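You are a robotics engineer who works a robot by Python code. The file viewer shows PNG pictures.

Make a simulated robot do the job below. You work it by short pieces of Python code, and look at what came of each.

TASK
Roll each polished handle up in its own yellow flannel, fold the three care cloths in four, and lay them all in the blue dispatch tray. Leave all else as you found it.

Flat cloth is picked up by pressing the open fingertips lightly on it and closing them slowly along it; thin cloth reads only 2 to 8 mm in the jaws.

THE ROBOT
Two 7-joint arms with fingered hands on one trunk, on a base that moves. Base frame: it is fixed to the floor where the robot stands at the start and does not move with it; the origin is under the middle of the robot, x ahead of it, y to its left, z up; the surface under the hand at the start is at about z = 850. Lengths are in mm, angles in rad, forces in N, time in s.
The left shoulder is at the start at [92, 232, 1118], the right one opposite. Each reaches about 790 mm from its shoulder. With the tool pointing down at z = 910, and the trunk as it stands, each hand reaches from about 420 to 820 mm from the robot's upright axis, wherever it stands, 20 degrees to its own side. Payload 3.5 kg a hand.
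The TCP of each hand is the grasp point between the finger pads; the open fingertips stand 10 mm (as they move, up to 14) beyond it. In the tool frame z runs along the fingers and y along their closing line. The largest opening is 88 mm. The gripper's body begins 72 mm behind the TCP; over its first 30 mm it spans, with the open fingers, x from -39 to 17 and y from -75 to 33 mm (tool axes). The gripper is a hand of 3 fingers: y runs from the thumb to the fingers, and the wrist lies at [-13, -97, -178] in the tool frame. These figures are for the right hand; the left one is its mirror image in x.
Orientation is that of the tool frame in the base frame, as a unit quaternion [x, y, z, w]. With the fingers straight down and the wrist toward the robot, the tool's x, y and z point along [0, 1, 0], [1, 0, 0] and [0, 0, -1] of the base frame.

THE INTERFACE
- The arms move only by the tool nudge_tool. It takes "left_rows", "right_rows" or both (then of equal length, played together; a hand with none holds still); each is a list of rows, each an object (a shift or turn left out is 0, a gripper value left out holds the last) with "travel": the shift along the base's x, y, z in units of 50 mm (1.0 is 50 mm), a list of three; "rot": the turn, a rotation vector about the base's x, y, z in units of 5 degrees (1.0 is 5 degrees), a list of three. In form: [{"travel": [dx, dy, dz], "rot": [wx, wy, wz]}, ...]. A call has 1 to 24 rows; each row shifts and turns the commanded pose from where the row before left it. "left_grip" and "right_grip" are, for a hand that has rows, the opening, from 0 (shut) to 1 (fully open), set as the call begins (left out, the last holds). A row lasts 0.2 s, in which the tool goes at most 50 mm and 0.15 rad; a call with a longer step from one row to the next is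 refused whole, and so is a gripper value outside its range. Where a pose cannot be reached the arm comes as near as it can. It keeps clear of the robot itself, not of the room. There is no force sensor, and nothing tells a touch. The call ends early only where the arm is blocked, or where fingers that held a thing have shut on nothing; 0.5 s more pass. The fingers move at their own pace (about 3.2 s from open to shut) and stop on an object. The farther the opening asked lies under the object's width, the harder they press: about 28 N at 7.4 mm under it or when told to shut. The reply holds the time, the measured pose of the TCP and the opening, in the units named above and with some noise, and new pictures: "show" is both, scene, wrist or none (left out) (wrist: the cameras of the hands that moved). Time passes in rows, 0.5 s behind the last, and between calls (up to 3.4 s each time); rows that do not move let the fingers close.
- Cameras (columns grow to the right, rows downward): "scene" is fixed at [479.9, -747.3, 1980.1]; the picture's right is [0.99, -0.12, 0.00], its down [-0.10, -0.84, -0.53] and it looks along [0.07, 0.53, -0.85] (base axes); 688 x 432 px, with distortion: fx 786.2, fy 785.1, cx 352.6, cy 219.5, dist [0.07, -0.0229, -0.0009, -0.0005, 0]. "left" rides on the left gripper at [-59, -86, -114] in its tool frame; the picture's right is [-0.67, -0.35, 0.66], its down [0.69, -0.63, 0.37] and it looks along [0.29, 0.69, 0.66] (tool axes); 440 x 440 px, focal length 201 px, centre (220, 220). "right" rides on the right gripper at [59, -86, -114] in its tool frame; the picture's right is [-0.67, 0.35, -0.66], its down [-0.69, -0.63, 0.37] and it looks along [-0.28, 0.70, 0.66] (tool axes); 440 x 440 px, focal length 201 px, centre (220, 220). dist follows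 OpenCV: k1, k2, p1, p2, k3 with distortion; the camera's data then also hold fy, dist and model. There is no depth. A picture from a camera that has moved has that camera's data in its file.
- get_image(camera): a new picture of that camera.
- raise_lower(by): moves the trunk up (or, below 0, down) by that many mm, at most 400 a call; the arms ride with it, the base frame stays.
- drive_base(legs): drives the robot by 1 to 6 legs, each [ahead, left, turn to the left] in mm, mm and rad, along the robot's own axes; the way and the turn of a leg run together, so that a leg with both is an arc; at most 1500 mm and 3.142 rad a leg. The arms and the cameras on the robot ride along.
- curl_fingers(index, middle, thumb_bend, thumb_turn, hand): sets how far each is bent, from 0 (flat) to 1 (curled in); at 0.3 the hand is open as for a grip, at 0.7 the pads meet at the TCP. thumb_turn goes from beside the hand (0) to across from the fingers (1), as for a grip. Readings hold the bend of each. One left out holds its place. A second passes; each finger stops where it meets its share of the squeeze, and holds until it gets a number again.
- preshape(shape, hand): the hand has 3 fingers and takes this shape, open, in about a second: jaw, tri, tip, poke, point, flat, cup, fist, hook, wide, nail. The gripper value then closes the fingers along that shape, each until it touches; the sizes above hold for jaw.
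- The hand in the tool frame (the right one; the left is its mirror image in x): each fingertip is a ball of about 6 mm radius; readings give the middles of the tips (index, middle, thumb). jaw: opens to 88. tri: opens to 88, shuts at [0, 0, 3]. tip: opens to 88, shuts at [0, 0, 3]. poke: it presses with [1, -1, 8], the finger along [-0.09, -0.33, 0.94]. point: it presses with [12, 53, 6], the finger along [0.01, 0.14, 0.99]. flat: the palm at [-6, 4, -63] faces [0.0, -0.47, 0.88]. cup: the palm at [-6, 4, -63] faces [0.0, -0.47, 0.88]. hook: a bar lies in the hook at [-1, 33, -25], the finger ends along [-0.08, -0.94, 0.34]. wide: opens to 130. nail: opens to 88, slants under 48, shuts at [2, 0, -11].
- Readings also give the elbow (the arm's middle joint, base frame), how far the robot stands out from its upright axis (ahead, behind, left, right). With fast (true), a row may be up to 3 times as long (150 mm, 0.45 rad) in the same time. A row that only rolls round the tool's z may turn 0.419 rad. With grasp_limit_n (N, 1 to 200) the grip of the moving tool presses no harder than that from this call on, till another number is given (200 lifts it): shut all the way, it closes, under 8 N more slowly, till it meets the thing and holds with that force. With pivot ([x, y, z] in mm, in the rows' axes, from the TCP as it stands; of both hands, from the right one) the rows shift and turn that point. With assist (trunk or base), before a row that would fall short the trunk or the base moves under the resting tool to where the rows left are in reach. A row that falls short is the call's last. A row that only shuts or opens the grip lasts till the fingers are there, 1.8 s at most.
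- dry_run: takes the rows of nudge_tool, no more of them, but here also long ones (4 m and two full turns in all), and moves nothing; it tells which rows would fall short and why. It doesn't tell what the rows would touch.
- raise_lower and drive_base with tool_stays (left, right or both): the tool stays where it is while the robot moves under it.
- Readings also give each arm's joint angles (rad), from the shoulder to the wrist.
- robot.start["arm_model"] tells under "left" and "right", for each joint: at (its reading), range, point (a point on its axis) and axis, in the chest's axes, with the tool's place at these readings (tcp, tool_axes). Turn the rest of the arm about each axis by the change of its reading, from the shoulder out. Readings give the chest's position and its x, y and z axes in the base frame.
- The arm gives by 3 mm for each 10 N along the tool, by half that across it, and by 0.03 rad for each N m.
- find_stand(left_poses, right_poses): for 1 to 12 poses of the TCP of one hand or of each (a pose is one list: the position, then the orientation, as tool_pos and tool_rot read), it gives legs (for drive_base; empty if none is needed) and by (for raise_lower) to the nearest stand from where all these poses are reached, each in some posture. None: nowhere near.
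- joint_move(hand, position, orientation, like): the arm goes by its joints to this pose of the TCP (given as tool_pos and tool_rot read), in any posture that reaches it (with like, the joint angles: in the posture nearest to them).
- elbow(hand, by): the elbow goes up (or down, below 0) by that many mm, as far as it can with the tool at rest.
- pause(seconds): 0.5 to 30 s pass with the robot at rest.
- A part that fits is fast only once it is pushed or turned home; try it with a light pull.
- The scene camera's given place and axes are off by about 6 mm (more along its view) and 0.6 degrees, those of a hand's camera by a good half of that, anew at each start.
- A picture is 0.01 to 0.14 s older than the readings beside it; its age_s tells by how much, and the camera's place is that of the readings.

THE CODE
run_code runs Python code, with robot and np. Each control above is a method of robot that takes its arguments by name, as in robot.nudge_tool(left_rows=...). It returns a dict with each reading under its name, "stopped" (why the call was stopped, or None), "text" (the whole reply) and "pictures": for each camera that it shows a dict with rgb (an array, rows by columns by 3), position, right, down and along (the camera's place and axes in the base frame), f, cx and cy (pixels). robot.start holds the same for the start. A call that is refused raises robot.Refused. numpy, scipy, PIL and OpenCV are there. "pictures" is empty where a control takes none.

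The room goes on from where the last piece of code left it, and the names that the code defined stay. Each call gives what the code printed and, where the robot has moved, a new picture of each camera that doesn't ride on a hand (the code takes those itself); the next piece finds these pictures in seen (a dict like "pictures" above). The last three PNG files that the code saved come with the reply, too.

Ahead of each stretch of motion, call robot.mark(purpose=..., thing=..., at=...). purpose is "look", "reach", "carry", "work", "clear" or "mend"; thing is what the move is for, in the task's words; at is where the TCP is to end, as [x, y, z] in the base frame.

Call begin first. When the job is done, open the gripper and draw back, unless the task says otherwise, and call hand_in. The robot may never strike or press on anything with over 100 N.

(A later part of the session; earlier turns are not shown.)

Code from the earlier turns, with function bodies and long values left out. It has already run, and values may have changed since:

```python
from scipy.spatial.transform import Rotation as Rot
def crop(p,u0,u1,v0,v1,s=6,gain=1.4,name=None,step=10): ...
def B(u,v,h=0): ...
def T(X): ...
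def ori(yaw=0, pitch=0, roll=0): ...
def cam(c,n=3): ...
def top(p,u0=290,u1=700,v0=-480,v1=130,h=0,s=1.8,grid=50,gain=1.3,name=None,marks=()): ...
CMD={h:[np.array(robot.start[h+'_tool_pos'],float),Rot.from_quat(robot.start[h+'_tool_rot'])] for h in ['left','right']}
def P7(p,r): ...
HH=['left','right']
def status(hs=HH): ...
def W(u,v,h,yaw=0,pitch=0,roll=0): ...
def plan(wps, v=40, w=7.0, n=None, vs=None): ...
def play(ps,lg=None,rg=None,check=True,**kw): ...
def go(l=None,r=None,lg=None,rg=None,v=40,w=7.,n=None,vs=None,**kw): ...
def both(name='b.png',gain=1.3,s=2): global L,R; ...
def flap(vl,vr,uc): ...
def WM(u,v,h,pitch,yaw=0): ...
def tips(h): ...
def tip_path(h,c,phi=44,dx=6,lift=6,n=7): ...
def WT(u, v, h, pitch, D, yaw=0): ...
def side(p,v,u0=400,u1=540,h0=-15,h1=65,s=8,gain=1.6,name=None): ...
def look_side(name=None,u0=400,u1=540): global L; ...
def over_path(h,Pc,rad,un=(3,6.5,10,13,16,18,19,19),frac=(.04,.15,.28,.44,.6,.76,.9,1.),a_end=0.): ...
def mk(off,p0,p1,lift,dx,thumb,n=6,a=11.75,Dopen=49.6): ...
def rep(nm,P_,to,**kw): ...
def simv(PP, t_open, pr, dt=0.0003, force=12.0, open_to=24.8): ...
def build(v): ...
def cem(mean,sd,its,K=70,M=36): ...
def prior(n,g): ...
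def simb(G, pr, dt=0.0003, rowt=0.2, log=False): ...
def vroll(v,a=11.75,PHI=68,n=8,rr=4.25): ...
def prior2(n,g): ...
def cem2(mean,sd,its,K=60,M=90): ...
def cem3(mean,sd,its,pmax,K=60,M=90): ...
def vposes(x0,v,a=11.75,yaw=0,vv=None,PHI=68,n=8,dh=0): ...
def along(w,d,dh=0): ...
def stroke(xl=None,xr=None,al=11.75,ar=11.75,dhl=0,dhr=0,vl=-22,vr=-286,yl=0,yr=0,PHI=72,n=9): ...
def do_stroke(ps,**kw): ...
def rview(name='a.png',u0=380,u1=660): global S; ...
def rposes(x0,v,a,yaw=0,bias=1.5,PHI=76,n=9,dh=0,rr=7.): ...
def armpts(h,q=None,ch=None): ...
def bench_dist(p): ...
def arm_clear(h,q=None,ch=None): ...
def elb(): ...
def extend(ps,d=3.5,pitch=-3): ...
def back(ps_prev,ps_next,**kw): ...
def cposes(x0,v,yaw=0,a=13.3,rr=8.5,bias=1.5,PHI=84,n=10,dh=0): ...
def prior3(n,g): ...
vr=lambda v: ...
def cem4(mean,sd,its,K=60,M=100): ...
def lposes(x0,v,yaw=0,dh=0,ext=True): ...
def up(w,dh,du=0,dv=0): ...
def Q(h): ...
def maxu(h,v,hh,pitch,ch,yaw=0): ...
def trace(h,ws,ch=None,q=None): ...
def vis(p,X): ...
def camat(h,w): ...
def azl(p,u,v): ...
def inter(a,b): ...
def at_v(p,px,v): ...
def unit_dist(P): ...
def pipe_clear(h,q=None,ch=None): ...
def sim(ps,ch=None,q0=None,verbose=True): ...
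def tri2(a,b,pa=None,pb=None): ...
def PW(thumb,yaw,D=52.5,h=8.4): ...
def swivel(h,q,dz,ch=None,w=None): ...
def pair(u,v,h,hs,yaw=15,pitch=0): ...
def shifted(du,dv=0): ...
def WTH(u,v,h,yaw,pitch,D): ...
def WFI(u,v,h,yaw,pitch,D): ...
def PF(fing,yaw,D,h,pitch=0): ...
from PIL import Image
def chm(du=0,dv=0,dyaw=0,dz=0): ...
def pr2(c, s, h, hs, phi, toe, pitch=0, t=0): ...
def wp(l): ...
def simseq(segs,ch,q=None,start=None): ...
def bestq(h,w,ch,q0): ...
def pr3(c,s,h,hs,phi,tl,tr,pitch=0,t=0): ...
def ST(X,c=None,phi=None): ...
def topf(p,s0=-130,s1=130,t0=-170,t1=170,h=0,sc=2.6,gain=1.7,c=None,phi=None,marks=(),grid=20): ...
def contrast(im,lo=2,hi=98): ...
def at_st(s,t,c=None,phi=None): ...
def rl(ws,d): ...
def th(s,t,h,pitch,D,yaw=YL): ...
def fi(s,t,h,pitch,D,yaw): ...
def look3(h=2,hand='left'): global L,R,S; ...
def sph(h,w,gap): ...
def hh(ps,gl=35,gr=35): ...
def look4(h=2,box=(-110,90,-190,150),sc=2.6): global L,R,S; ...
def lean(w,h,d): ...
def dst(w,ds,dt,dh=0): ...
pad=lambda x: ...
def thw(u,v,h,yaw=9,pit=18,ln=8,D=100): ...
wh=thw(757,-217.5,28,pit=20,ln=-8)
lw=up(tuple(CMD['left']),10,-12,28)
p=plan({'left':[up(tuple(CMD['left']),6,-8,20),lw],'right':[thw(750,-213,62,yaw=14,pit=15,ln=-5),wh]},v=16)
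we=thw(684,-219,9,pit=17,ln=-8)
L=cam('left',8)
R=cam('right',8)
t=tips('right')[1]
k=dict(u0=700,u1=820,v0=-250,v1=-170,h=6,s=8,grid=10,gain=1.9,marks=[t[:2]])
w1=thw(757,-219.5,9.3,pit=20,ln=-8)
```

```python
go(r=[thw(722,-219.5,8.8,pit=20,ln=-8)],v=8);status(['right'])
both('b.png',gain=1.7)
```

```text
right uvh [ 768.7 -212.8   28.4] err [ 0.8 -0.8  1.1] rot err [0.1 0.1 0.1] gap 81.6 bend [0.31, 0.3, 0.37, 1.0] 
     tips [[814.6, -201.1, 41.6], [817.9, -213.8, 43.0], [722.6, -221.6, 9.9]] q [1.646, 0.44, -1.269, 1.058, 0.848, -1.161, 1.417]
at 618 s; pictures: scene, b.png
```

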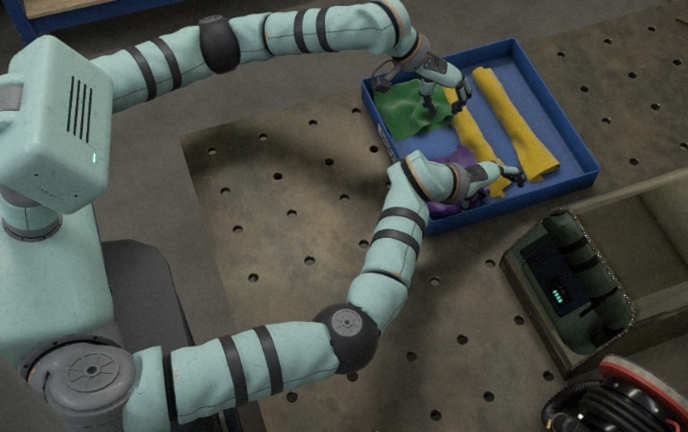

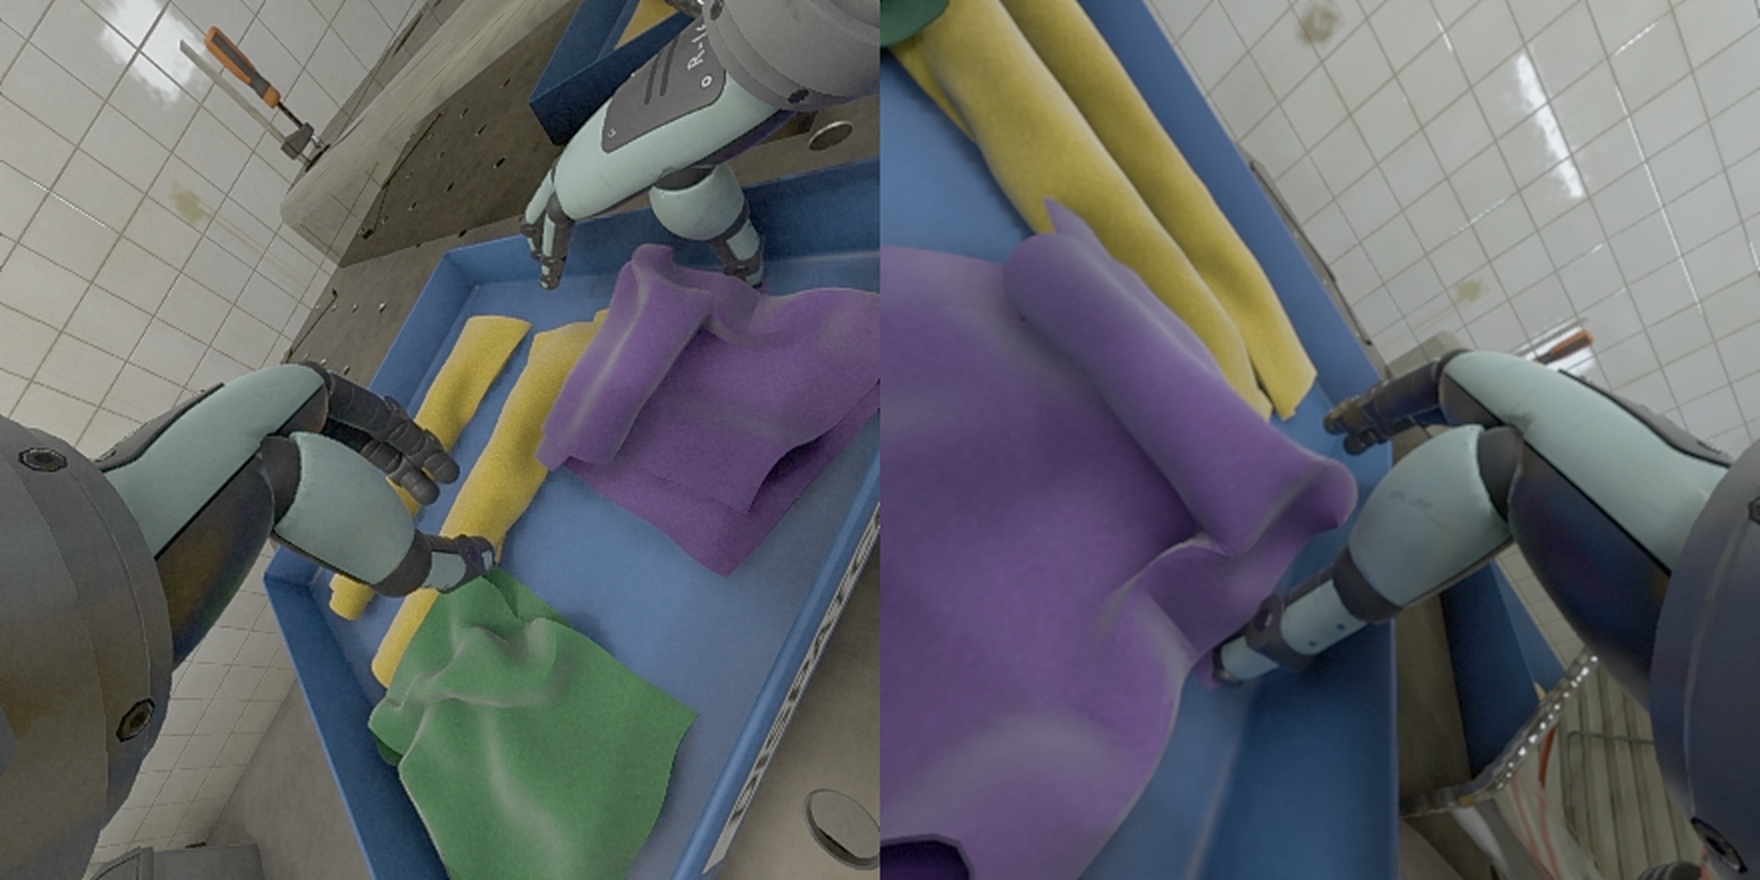

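```python
L=cam('left',10);R=cam('right',10);S=cam('scene',10)
k=dict(u0=640,u1=830,v0=-250,v1=-60,h=25,s=4,grid=20,gain=1.9)
Image.fromarray(np.hstack([top(L,**k),top(R,**k),top(S,**k)])).save('c.png')
a=crop(L,255,440,110,300,s=5,gain=1.9);b=crop(R,0,250,90,400,s=3,gain=1.9,step=20)
H=max(a.shape[0],b.shape[0]);pad=lambda x:np.pad(x,((0,H-x.shape[0]),(0,0),(0,0)))
Image.fromarray(np.hstack([pad(a),pad(b)])).save('b2.png')
```

```text
at 618 s; pictures: b2.png
```

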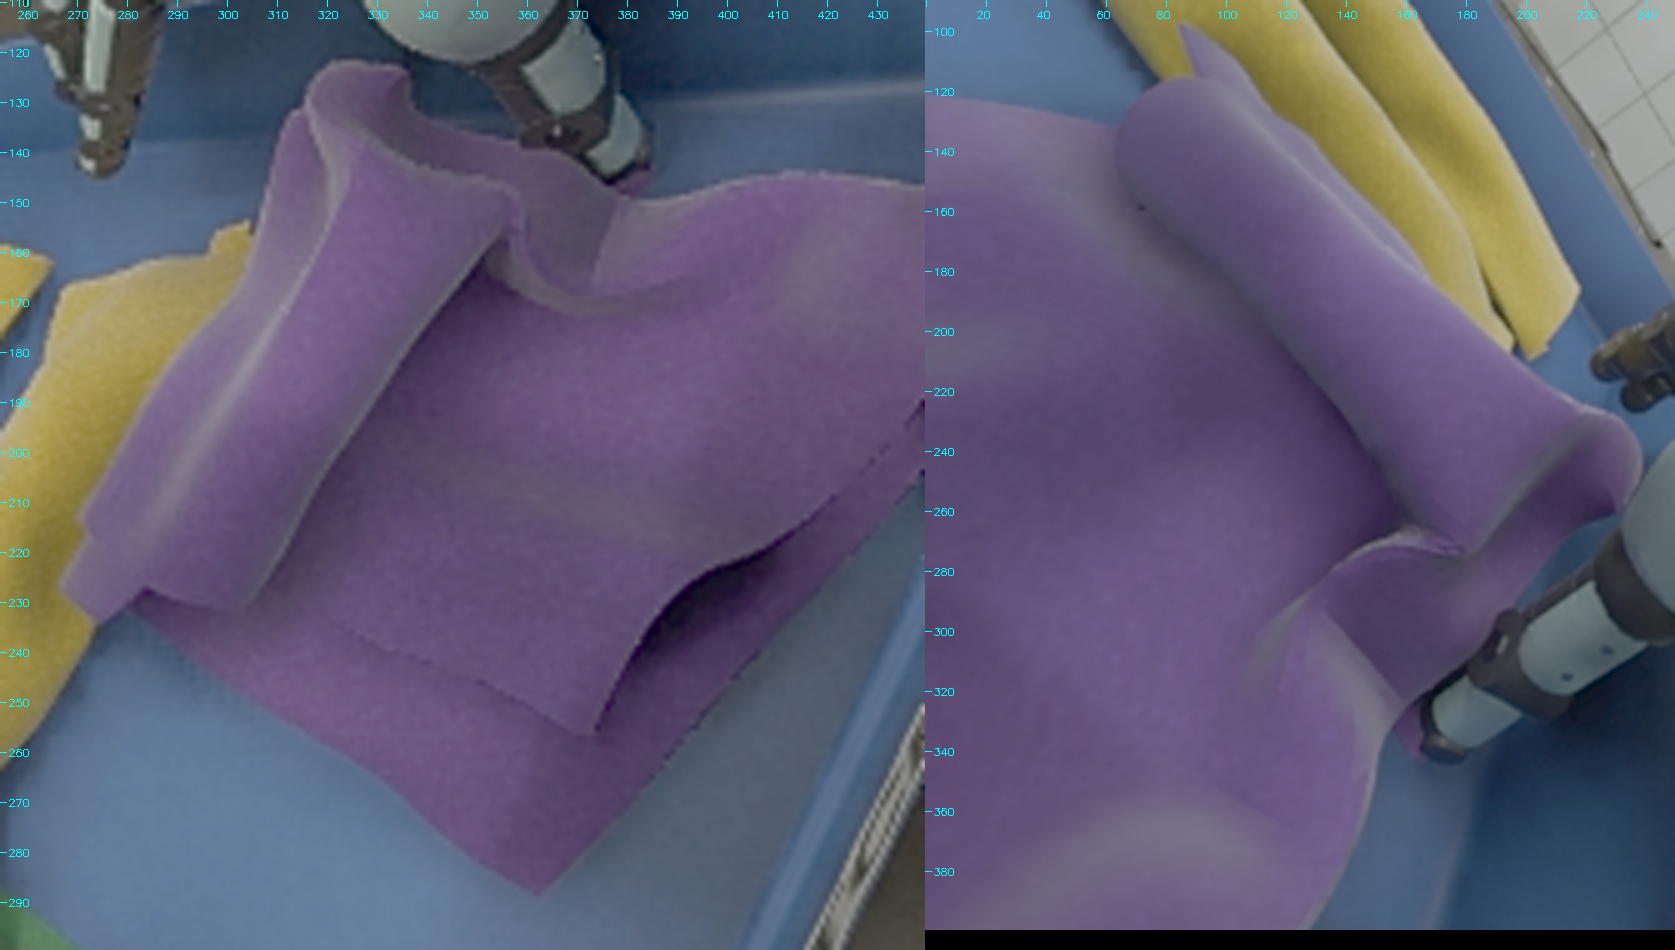

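```python
k=dict(u0=640,u1=830,v0=-250,v1=-60,h=25,s=3.4,grid=20,gain=1.9)
Image.fromarray(np.hstack([top(L,**k),top(R,**k),top(S,**k)])).save('c.png')
print(tri2((355,149),(181,273)),tri2((317,127),(228,230)),tri2((267,226),(85,98)),tri2((302,231),(64,140)))
def rake(u,v,h,yaw=-80,ln=0): return lean(W(u,v,h,yaw,0),'left',ln)
for v_ in (-125,-135):
  for yaw in (-60,-75,-90):
    a=[rake(705,v_,22,yaw),rake(765,v_,30,yaw)];b=[thw(715,-219.5,9,pit=20,ln=-8),thw(682,-219.5,9,pit=18,ln=-8)]
    print(v_,yaw,hh({'left':a,'right':b},44,88),[round(float(bestq('left',x,None,Q('left'))),2) for x in a])
```

```text
(array([ 722.8, -192. ,   33.9]), 1.3) (array([ 750.3, -195. ,   58.8]), 1.4) (array([762.5, -93.6,  33.4]), 5.3) (array([ 740.4, -107.6,   16.9]), 0.0)
-125 -60 (np.float64(15.5), 1, 5, 5) [0.87, -1.0]
-125 -75 (np.float64(7.3), 1, 5, 5) [0.66, -1.0]
-125 -90 (np.float64(4.4), 1, 5, 5) [-1.0, -1.0]
-135 -60 (np.float64(7.4), 1, 5, 5) [0.85, -1.0]
-135 -75 (np.float64(-1.5), 1, 5, 5) [0.64, -1.0]
-135 -90 (np.float64(-4.8), 1, 5, 5) [-1.0, -1.0]
at 618 s; pictures: c.png
```

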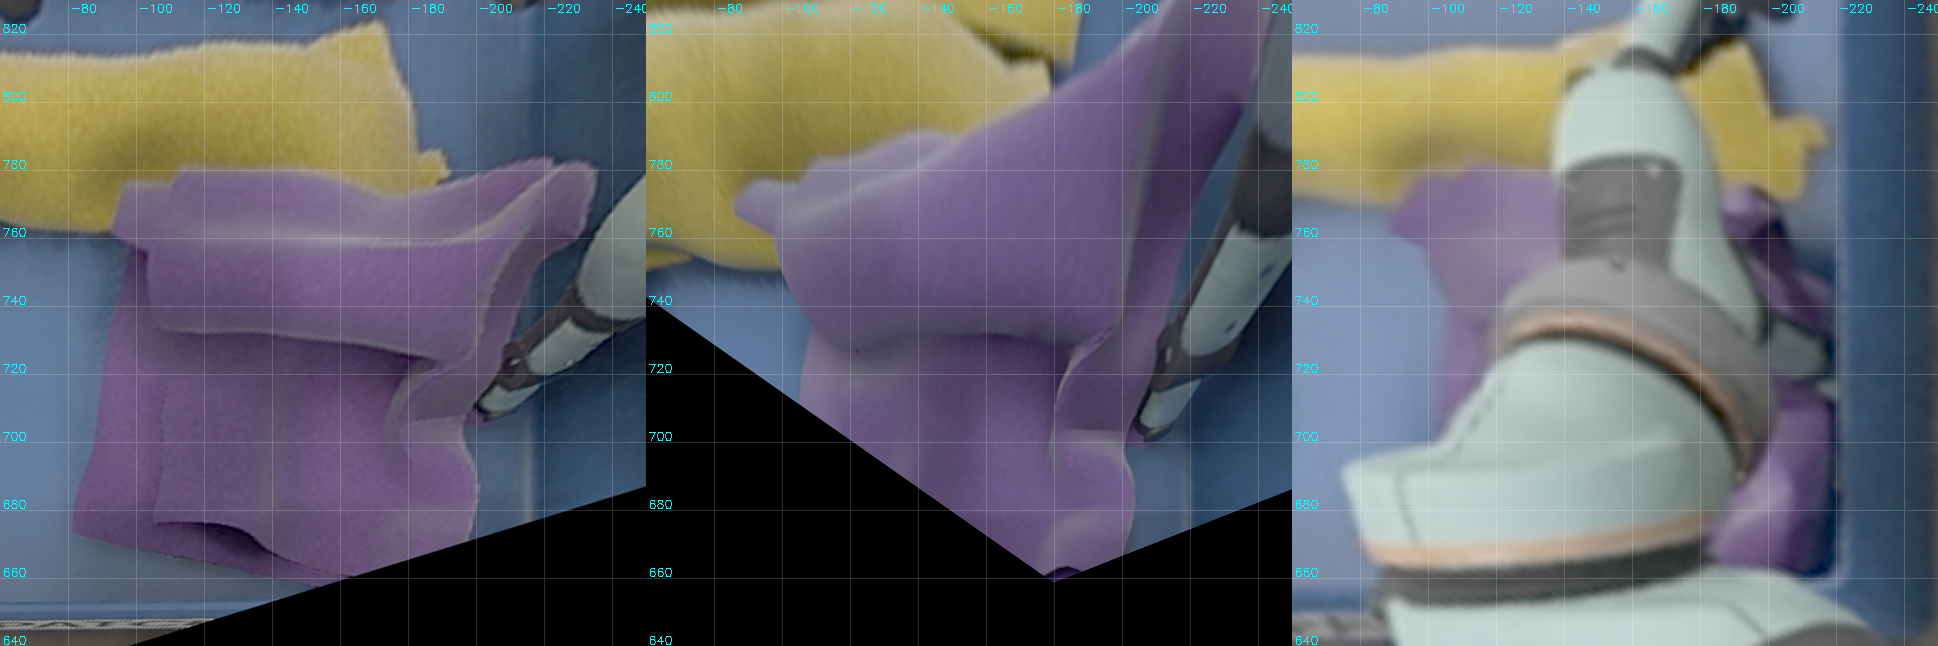

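```python
a0=W(698,-146,25,-48,16);a1=W(730,-146,24,-48,20);a2=W(760,-146,29,-48,24)
b1=thw(702,-219.5,9,pit=19,ln=-7);b2=thw(684,-219.5,9,pit=18,ln=-6)
b0=tuple(CMD['right'])
p1=plan({'left':[W(706,-120,84,-40,12),W(698,-143,58,-47,16),a0],'right':[b0]*3},v=18);q=sim(p1);print(hh(p1,10,88))
sv={h:list(CMD[h]) for h in HH};CMD['left']=list(a0)
p2=plan({'left':[a1,a2],'right':[b1,b2]},v=8);sim(p2,q0=q);print(hh(p2,10,88))
CMD.update(sv)
print([T(p_).round().tolist() for p_,r in sph('left',a0,10)])
```

```text
left 9 err 0 margin 0.99 bench 99 pipe 792 dq 0.11 q [ 1.21  0.59 -0.58  1.33  1.43 -1.13  0.14] elbow [384. 127.  98.]
right 9 err 0 margin 0.83 bench 161 pipe 358 dq 0.02 q [ 1.63  0.42 -1.24  1.04  0.83 -1.16  1.4 ] elbow [ 424. -436.  184.]
(np.float64(8.8), 6, 5, 2)
left 9 err 0 margin 0.87 bench 99 pipe 795 dq 0.06 q [ 1.29  0.47 -0.48  0.97  1.52 -0.96 -0.27] elbow [398.  88. 108.]
right 9 err 0 margin 0.83 bench 162 pipe 340 dq 0.03 q [ 1.57  0.51 -1.2   1.27  0.87 -1.3   1.49] elbow [ 421. -465.  176.]
(np.float64(13.2), 7, 5, 5)
[[569.0, -95.0, 116.0], [588.0, -76.0, 129.0], [676.0, -115.0, 103.0], [646.0, -77.0, 125.0], [612.0, -32.0, 169.0], [715.0, -165.0, 72.0], [701.0, -145.0, 93.0], [707.0, -153.0, 28.0], [691.0, -138.0, 22.0], [670.0, -115.0, 60.0]]
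at 618 s; pictures: none, as the robot has not moved
```

```python
robot.mark(purpose='mend',thing='purple care cloth (push the spine forward)',at=[float(x) for x in a2[0]])
play({'left':p1['left']},10,None)
status()
both('b.png',gain=1.7)
```

```text
left uvh [ 697.7 -145.8   24. ] err [-0.3  0.2 -1. ] rot err [0.3 0.3 0.2] gap 10.0 bend [0.66, 0.66, 0.65, 1.0] 
     tips [[701.7, -157.9, 24.2], [711.6, -147.9, 24.4], [690.3, -137.6, 18.7]] q [1.211, 0.595, -0.583, 1.344, 1.421, -1.136, 0.157]
right uvh [ 766.5 -212.7   28.6] err [-1.3 -0.7  1.3] rot err [0.2 0.3 0.2] gap 80.9 bend [0.31, 0.3, 0.37, 0.97] 
     tips [[812.5, -200.9, 41.6], [815.8, -213.7, 43.0], [721.5, -218.6, 12.0]] q [1.646, 0.44, -1.269, 1.058, 0.859, -1.164, 1.412]
at 621 s; pictures: scene, b.png
```

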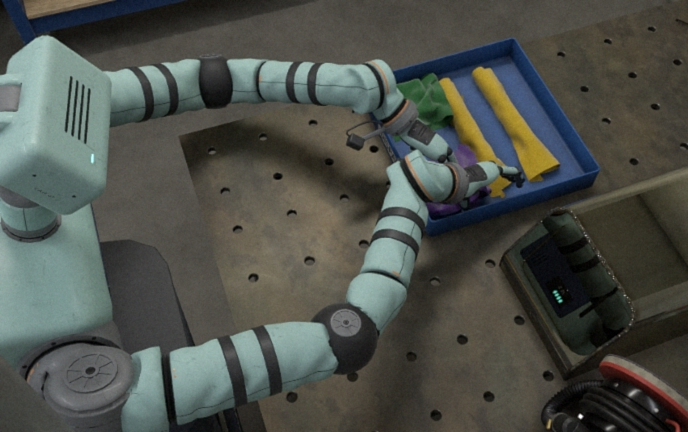

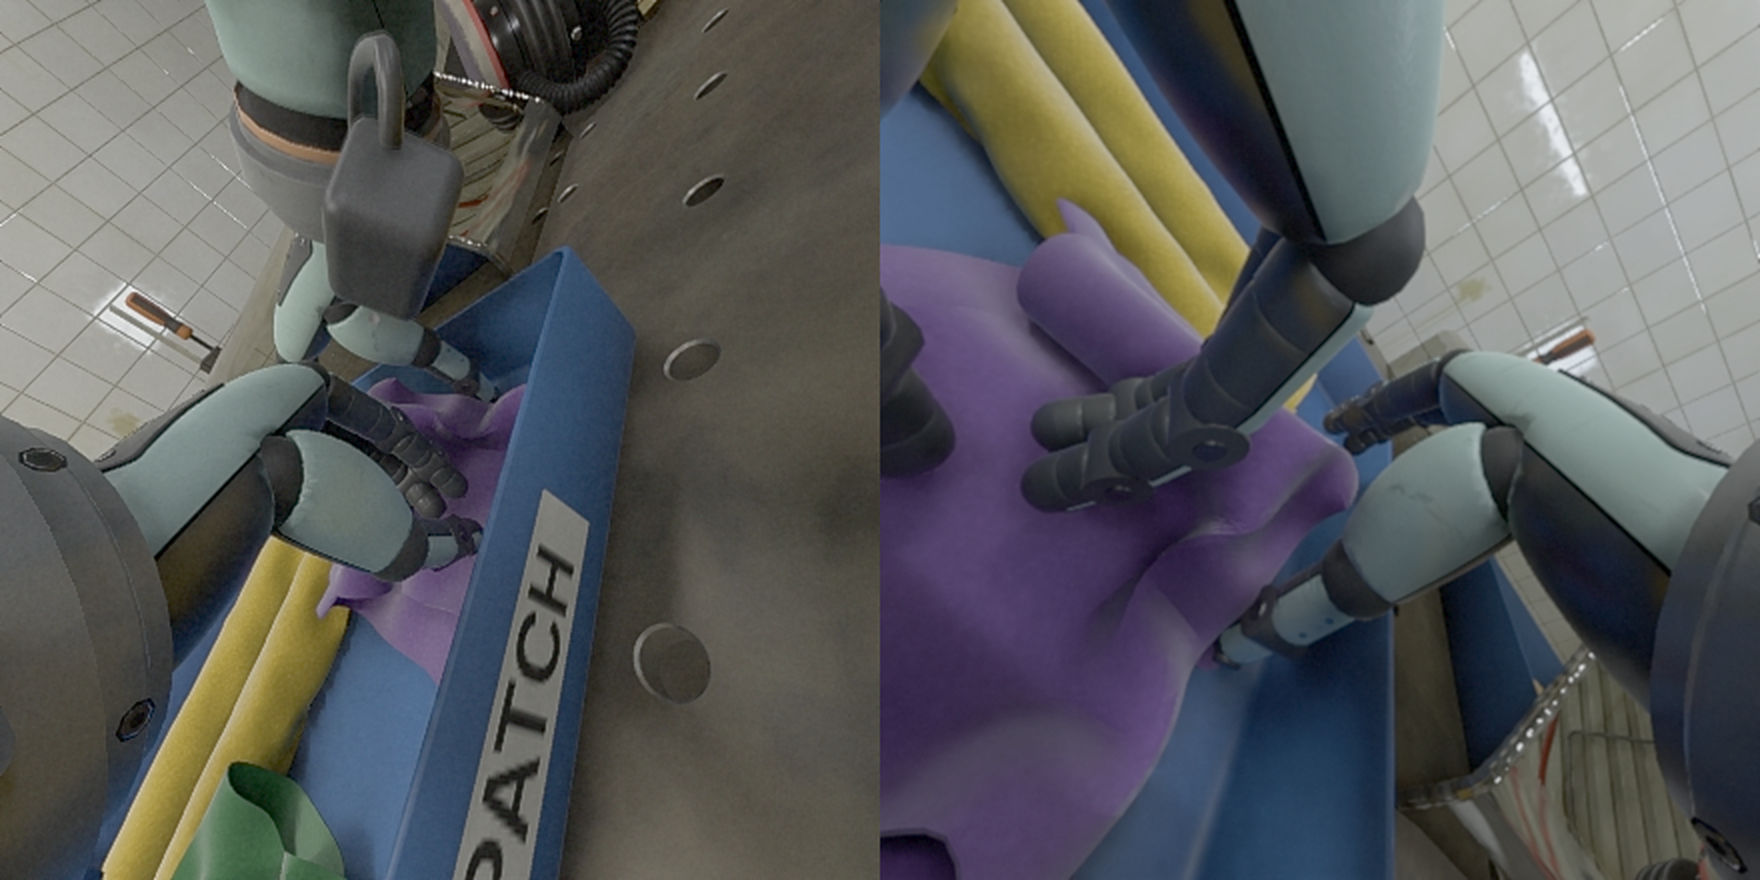

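```python
b1=thw(704,-219.5,7.8,pit=19,ln=-7);b2=thw(683,-219.5,7.8,pit=18,ln=-6)
go([a1,a2],[b1,b2],v=8)
status()
S=cam('scene',6);both('b.png',gain=1.7)
```

```text
left uvh [ 761.3 -146.3   26.9] err [ 1.3 -0.3 -2.1] rot err [ 0.2 -0.  -0.3] gap 10.0 bend [0.66, 0.66, 0.65, 1.0] 
     tips [[765.1, -158.4, 28.8], [775.1, -148.4, 28.9], [754.4, -138.6, 19.6]] q [1.29, 0.475, -0.487, 0.984, 1.527, -0.958, -0.264]
right uvh [ 730.1 -212.4   25.5] err [ 0.6 -0.4  0.8] rot err [ 0.  -0.1 -0.2] gap 75.4 bend [0.31, 0.3, 0.38, 0.97] 
     tips [[776.4, -200.7, 37.3], [779.8, -213.5, 38.2], [693.8, -217.1, 10.7]] q [1.6, 0.522, -1.237, 1.29, 0.887, -1.307, 1.529]
at 625 s; pictures: scene, b.png
```

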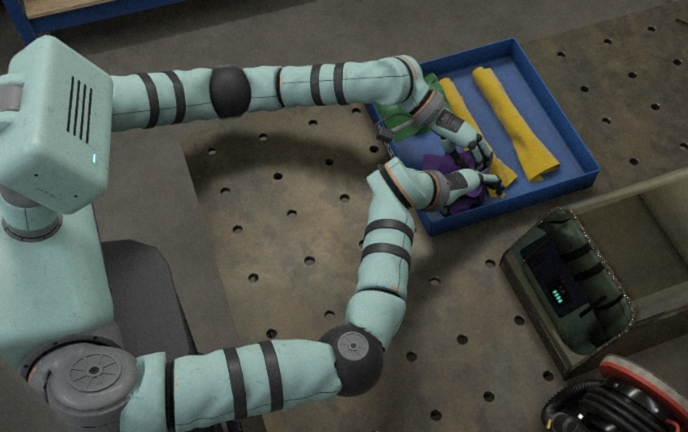

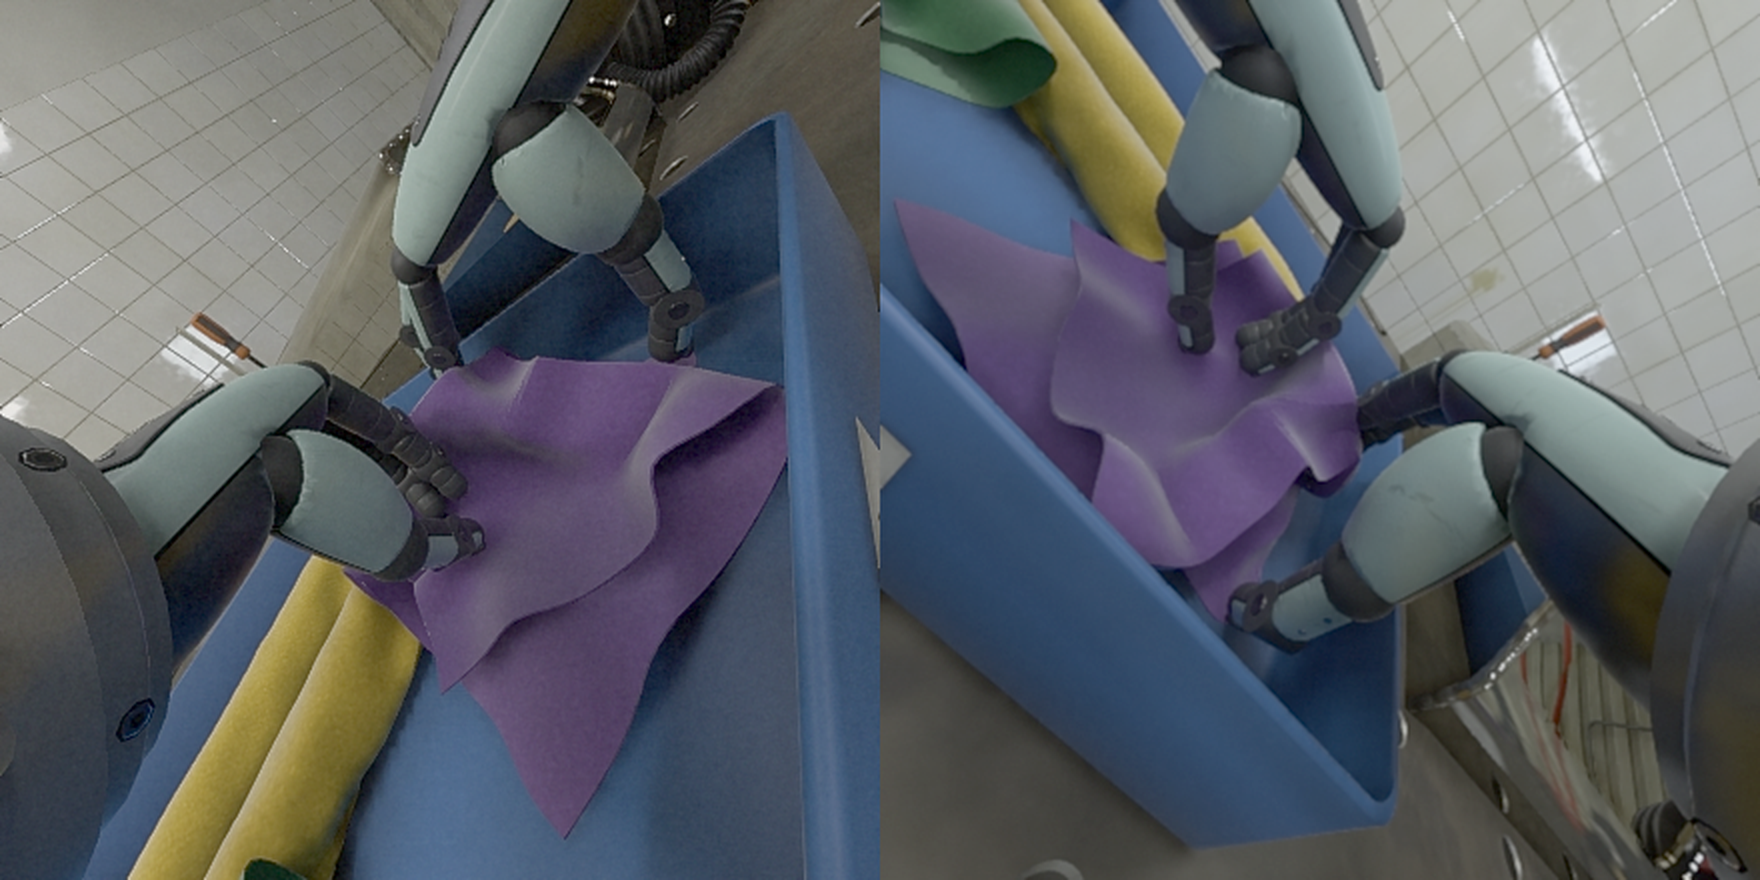

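```python
L=cam('left',10);R=cam('right',10);S=cam('scene',10)
k=dict(u0=640,u1=830,v0=-250,v1=-60,h=14,s=3.4,grid=20,gain=1.9,marks=[tips('left')[1][:2],tips('left')[0][:2],tips('right')[1][:2]])
Image.fromarray(np.hstack([top(L,**k),top(R,**k),top(S,**k)])).save('c.png')
print('top corner',tri2((221.5,346),(96,110)),'inner corner',tri2((283,418),(8,100)))
crop(S,400,530,120,240,s=8,gain=1.9,name='a.png')
```

```text
top corner (array([734.4, -90.7,  22.6]), 0.6) inner corner (array([699.9, -78.8,   9.2]), 0.0)
at 629 s; pictures: c.png, a.png
```

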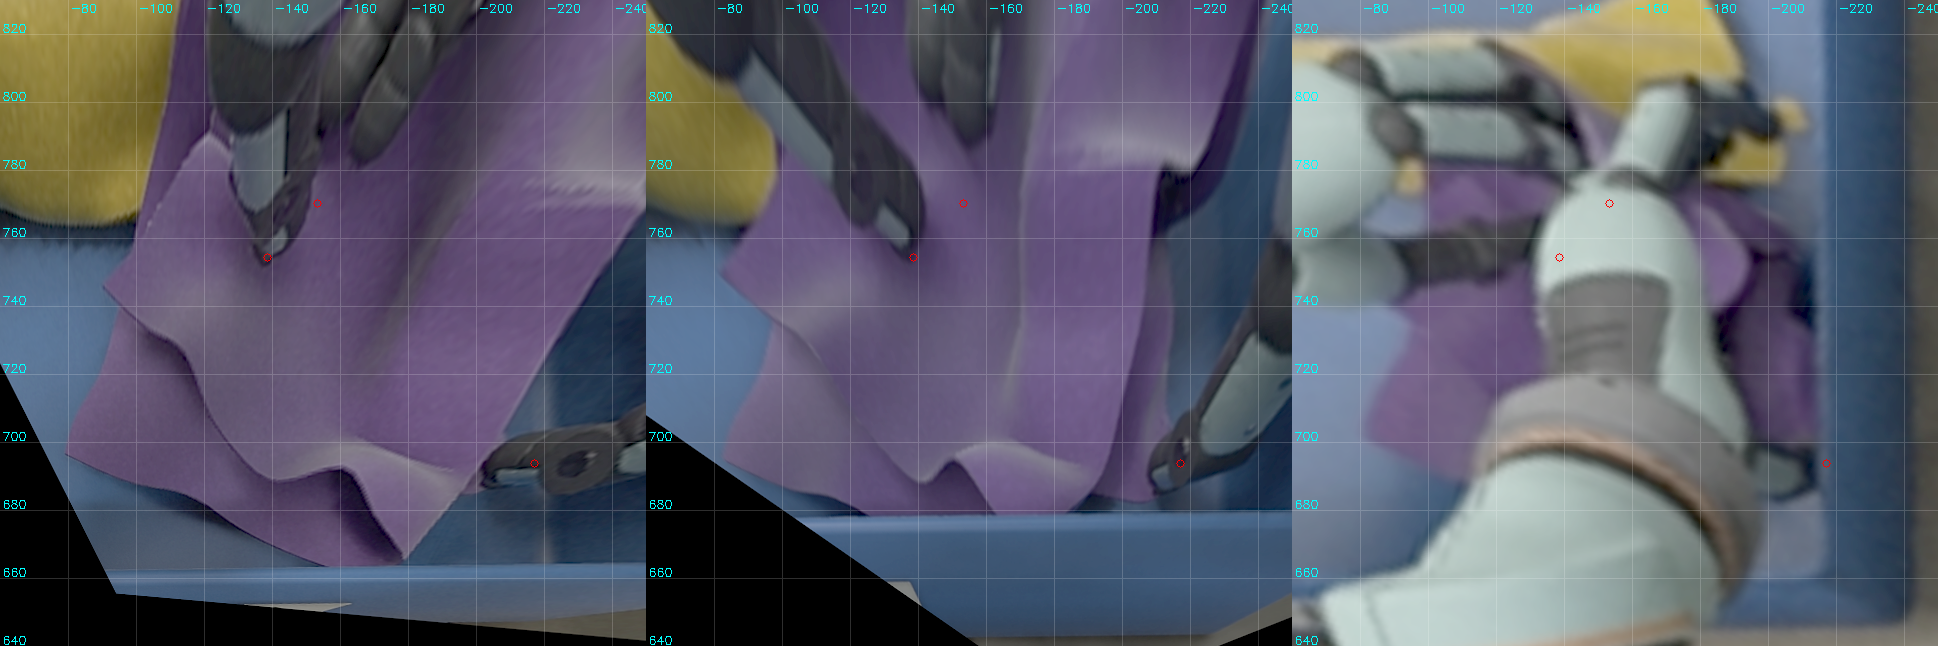

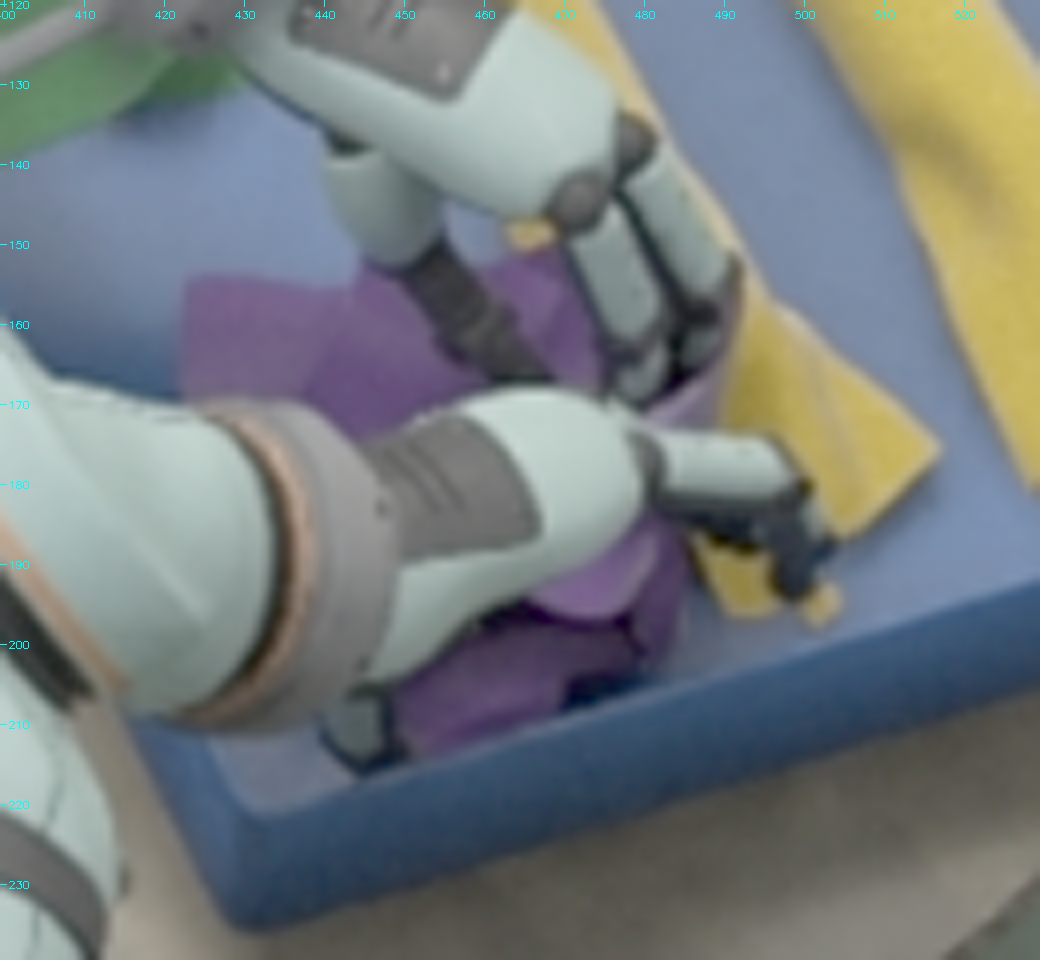

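```python
a3=W(724,-150,24.5,-48,22)
robot.mark(purpose='mend',thing='purple care cloth (wipe the top layer back)',at=[float(x) for x in a3[0]])
go([a3],v=8)
status(['left'])
both('b.png',gain=1.7)
```

```text
left uvh [ 725.2 -149.9   23.3] err [ 1.2  0.1 -1.2] rot err [ 0.3 -0.1  0. ] gap 10.0 bend [0.66, 0.66, 0.65, 1.0] 
     tips [[729.1, -162.0, 24.8], [739.0, -151.9, 25.0], [718.1, -142.1, 16.4]] q [1.206, 0.541, -0.534, 1.23, 1.424, -1.0, -0.031]
at 631 s; pictures: scene, b.png
```

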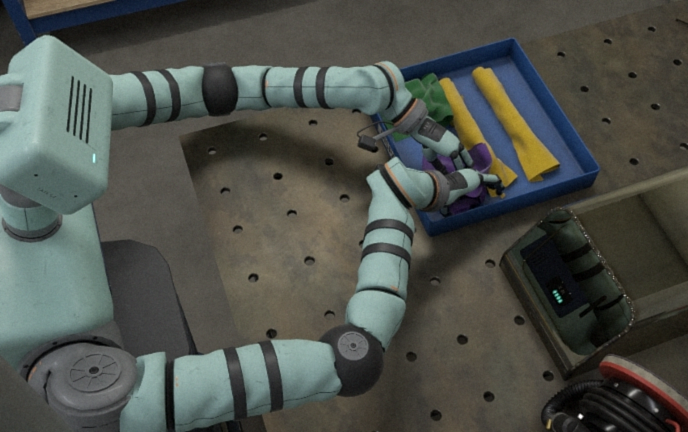

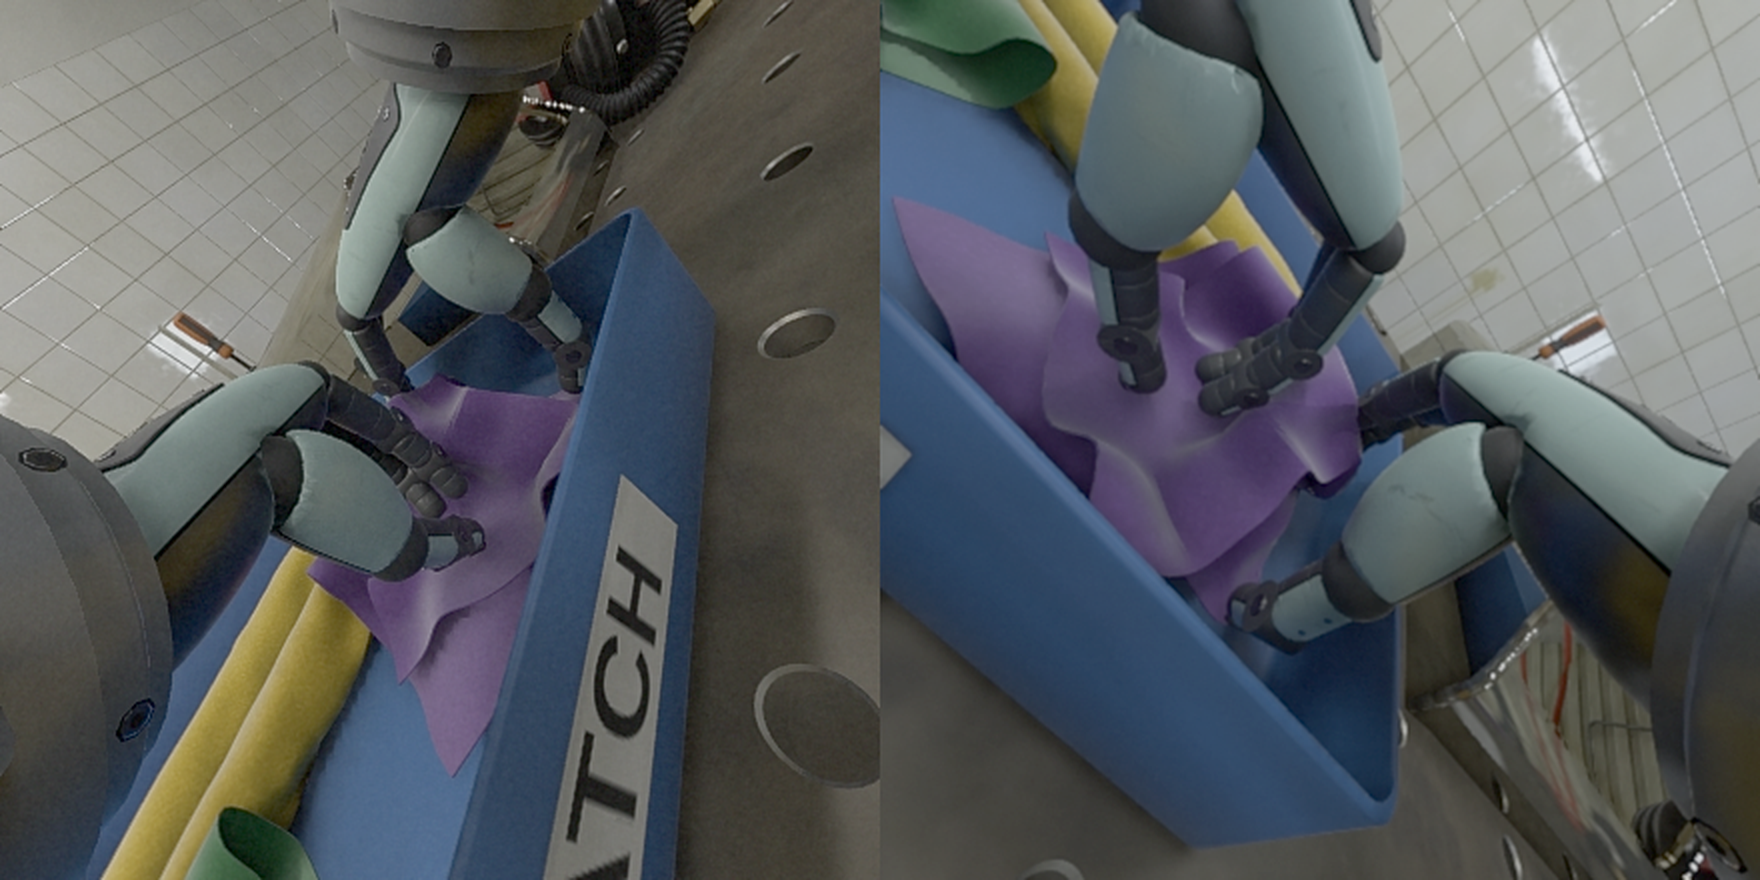

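```python
robot.mark(purpose='clear',thing='purple care cloth',at=[float(x) for x in B(742,-100,85)])
p=plan({'left':[W(726,-140,55,-44,18),W(742,-92,85,-30,8)],'right':[up(tuple(CMD['right']),30,4,0),W(748,-205,88,18,8)]},v=16);print(hh(p,26,60))
play(p,26,40)
L=cam('left',10);R=cam('right',10);S=cam('scene',10)
k=dict(u0=640,u1=830,v0=-250,v1=-60,h=16,s=3.4,grid=20,gain=1.9)
Image.fromarray(np.hstack([top(L,**k),top(R,**k),top(S,**k)])).save('c.png')
both('b.png',gain=1.7)
```

```text
(np.float64(13.9), 0, 5, 6)
at 633 s; pictures: scene, c.png, b.png
```

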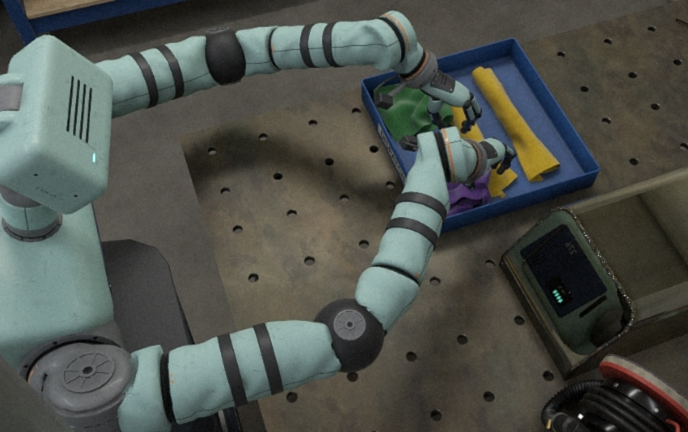

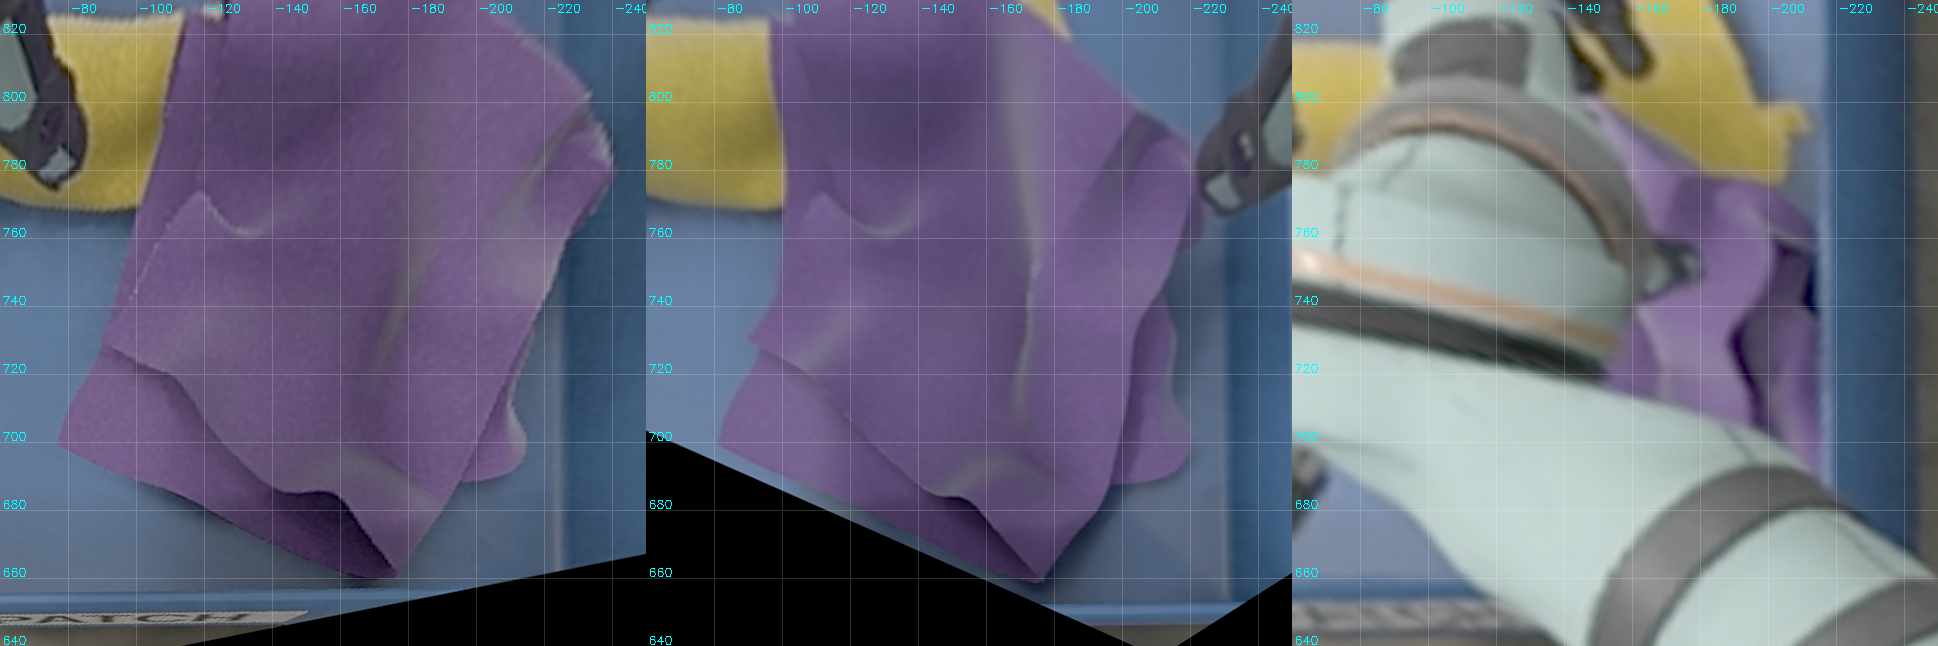

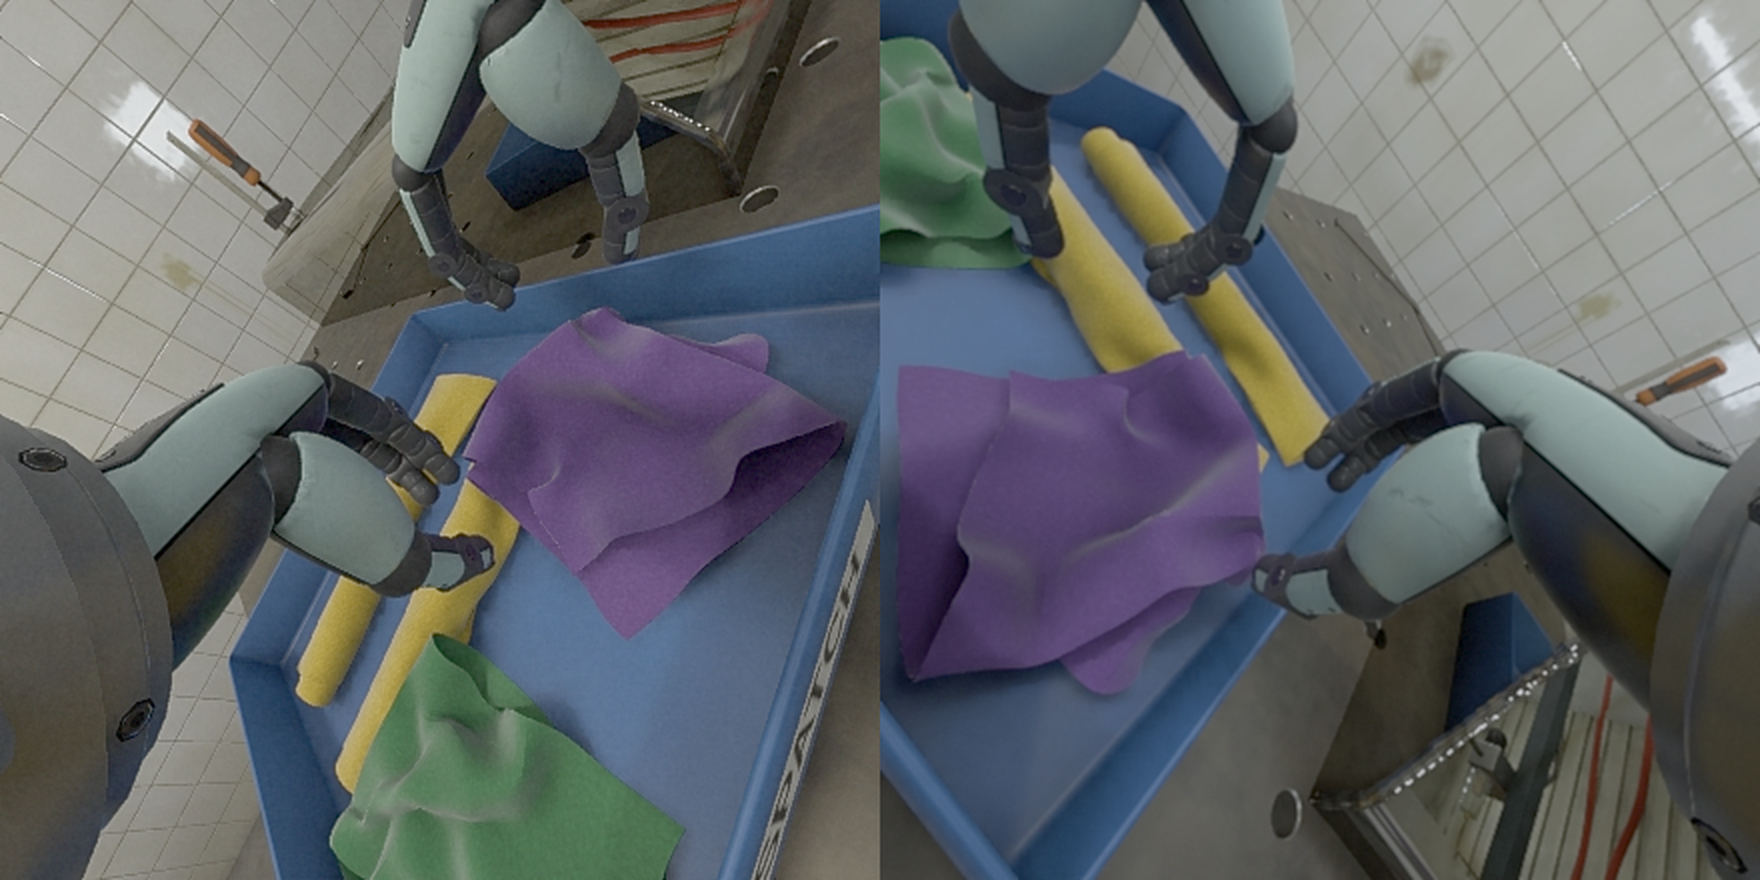

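```python
a=crop(L,225,435,145,330,s=5,gain=1.9);b=crop(R,0,205,165,355,s=4,gain=1.9)
H=max(a.shape[0],b.shape[0]);pad=lambda x:np.pad(x,((0,H-x.shape[0]),(0,0),(0,0)))
Image.fromarray(np.hstack([pad(a),pad(b)])).save('b2.png')
for n,a_,b_ in [('inner corner',(314,319),(9.5,183)),('outer corner',(290,286),(66,186)),('upper right end',(423,212),(17,341)),('lower right',(381,170),(118,346)),('spine left outer',(232.5,229),(162,177.5)),('spine left inner',(235,240),(150,176)),('spine right',(303,154),(192,272))]:
    print(n,tri2(a_,b_))
crop(S,400,530,120,240,s=8,gain=1.9,name='a.png')
```

```text
inner corner (array([701.8, -77.2,   9. ]), 0.1)
outer corner (array([728.8, -91.8,  16.1]), 1.5)
upper right end (array([ 660. , -176.7,   13.1]), 0.7)
lower right (array([ 700.3, -222.6,   -0.9]), 0.5)
spine left outer (array([ 795.7, -119.3,   49.5]), 1.5)
spine left inner (array([ 793.5, -110.1,   40.3]), 0.7)
spine right (array([ 751.3, -209.7,   51.8]), 4.7)
at 633 s; pictures: b2.png, a.png
```

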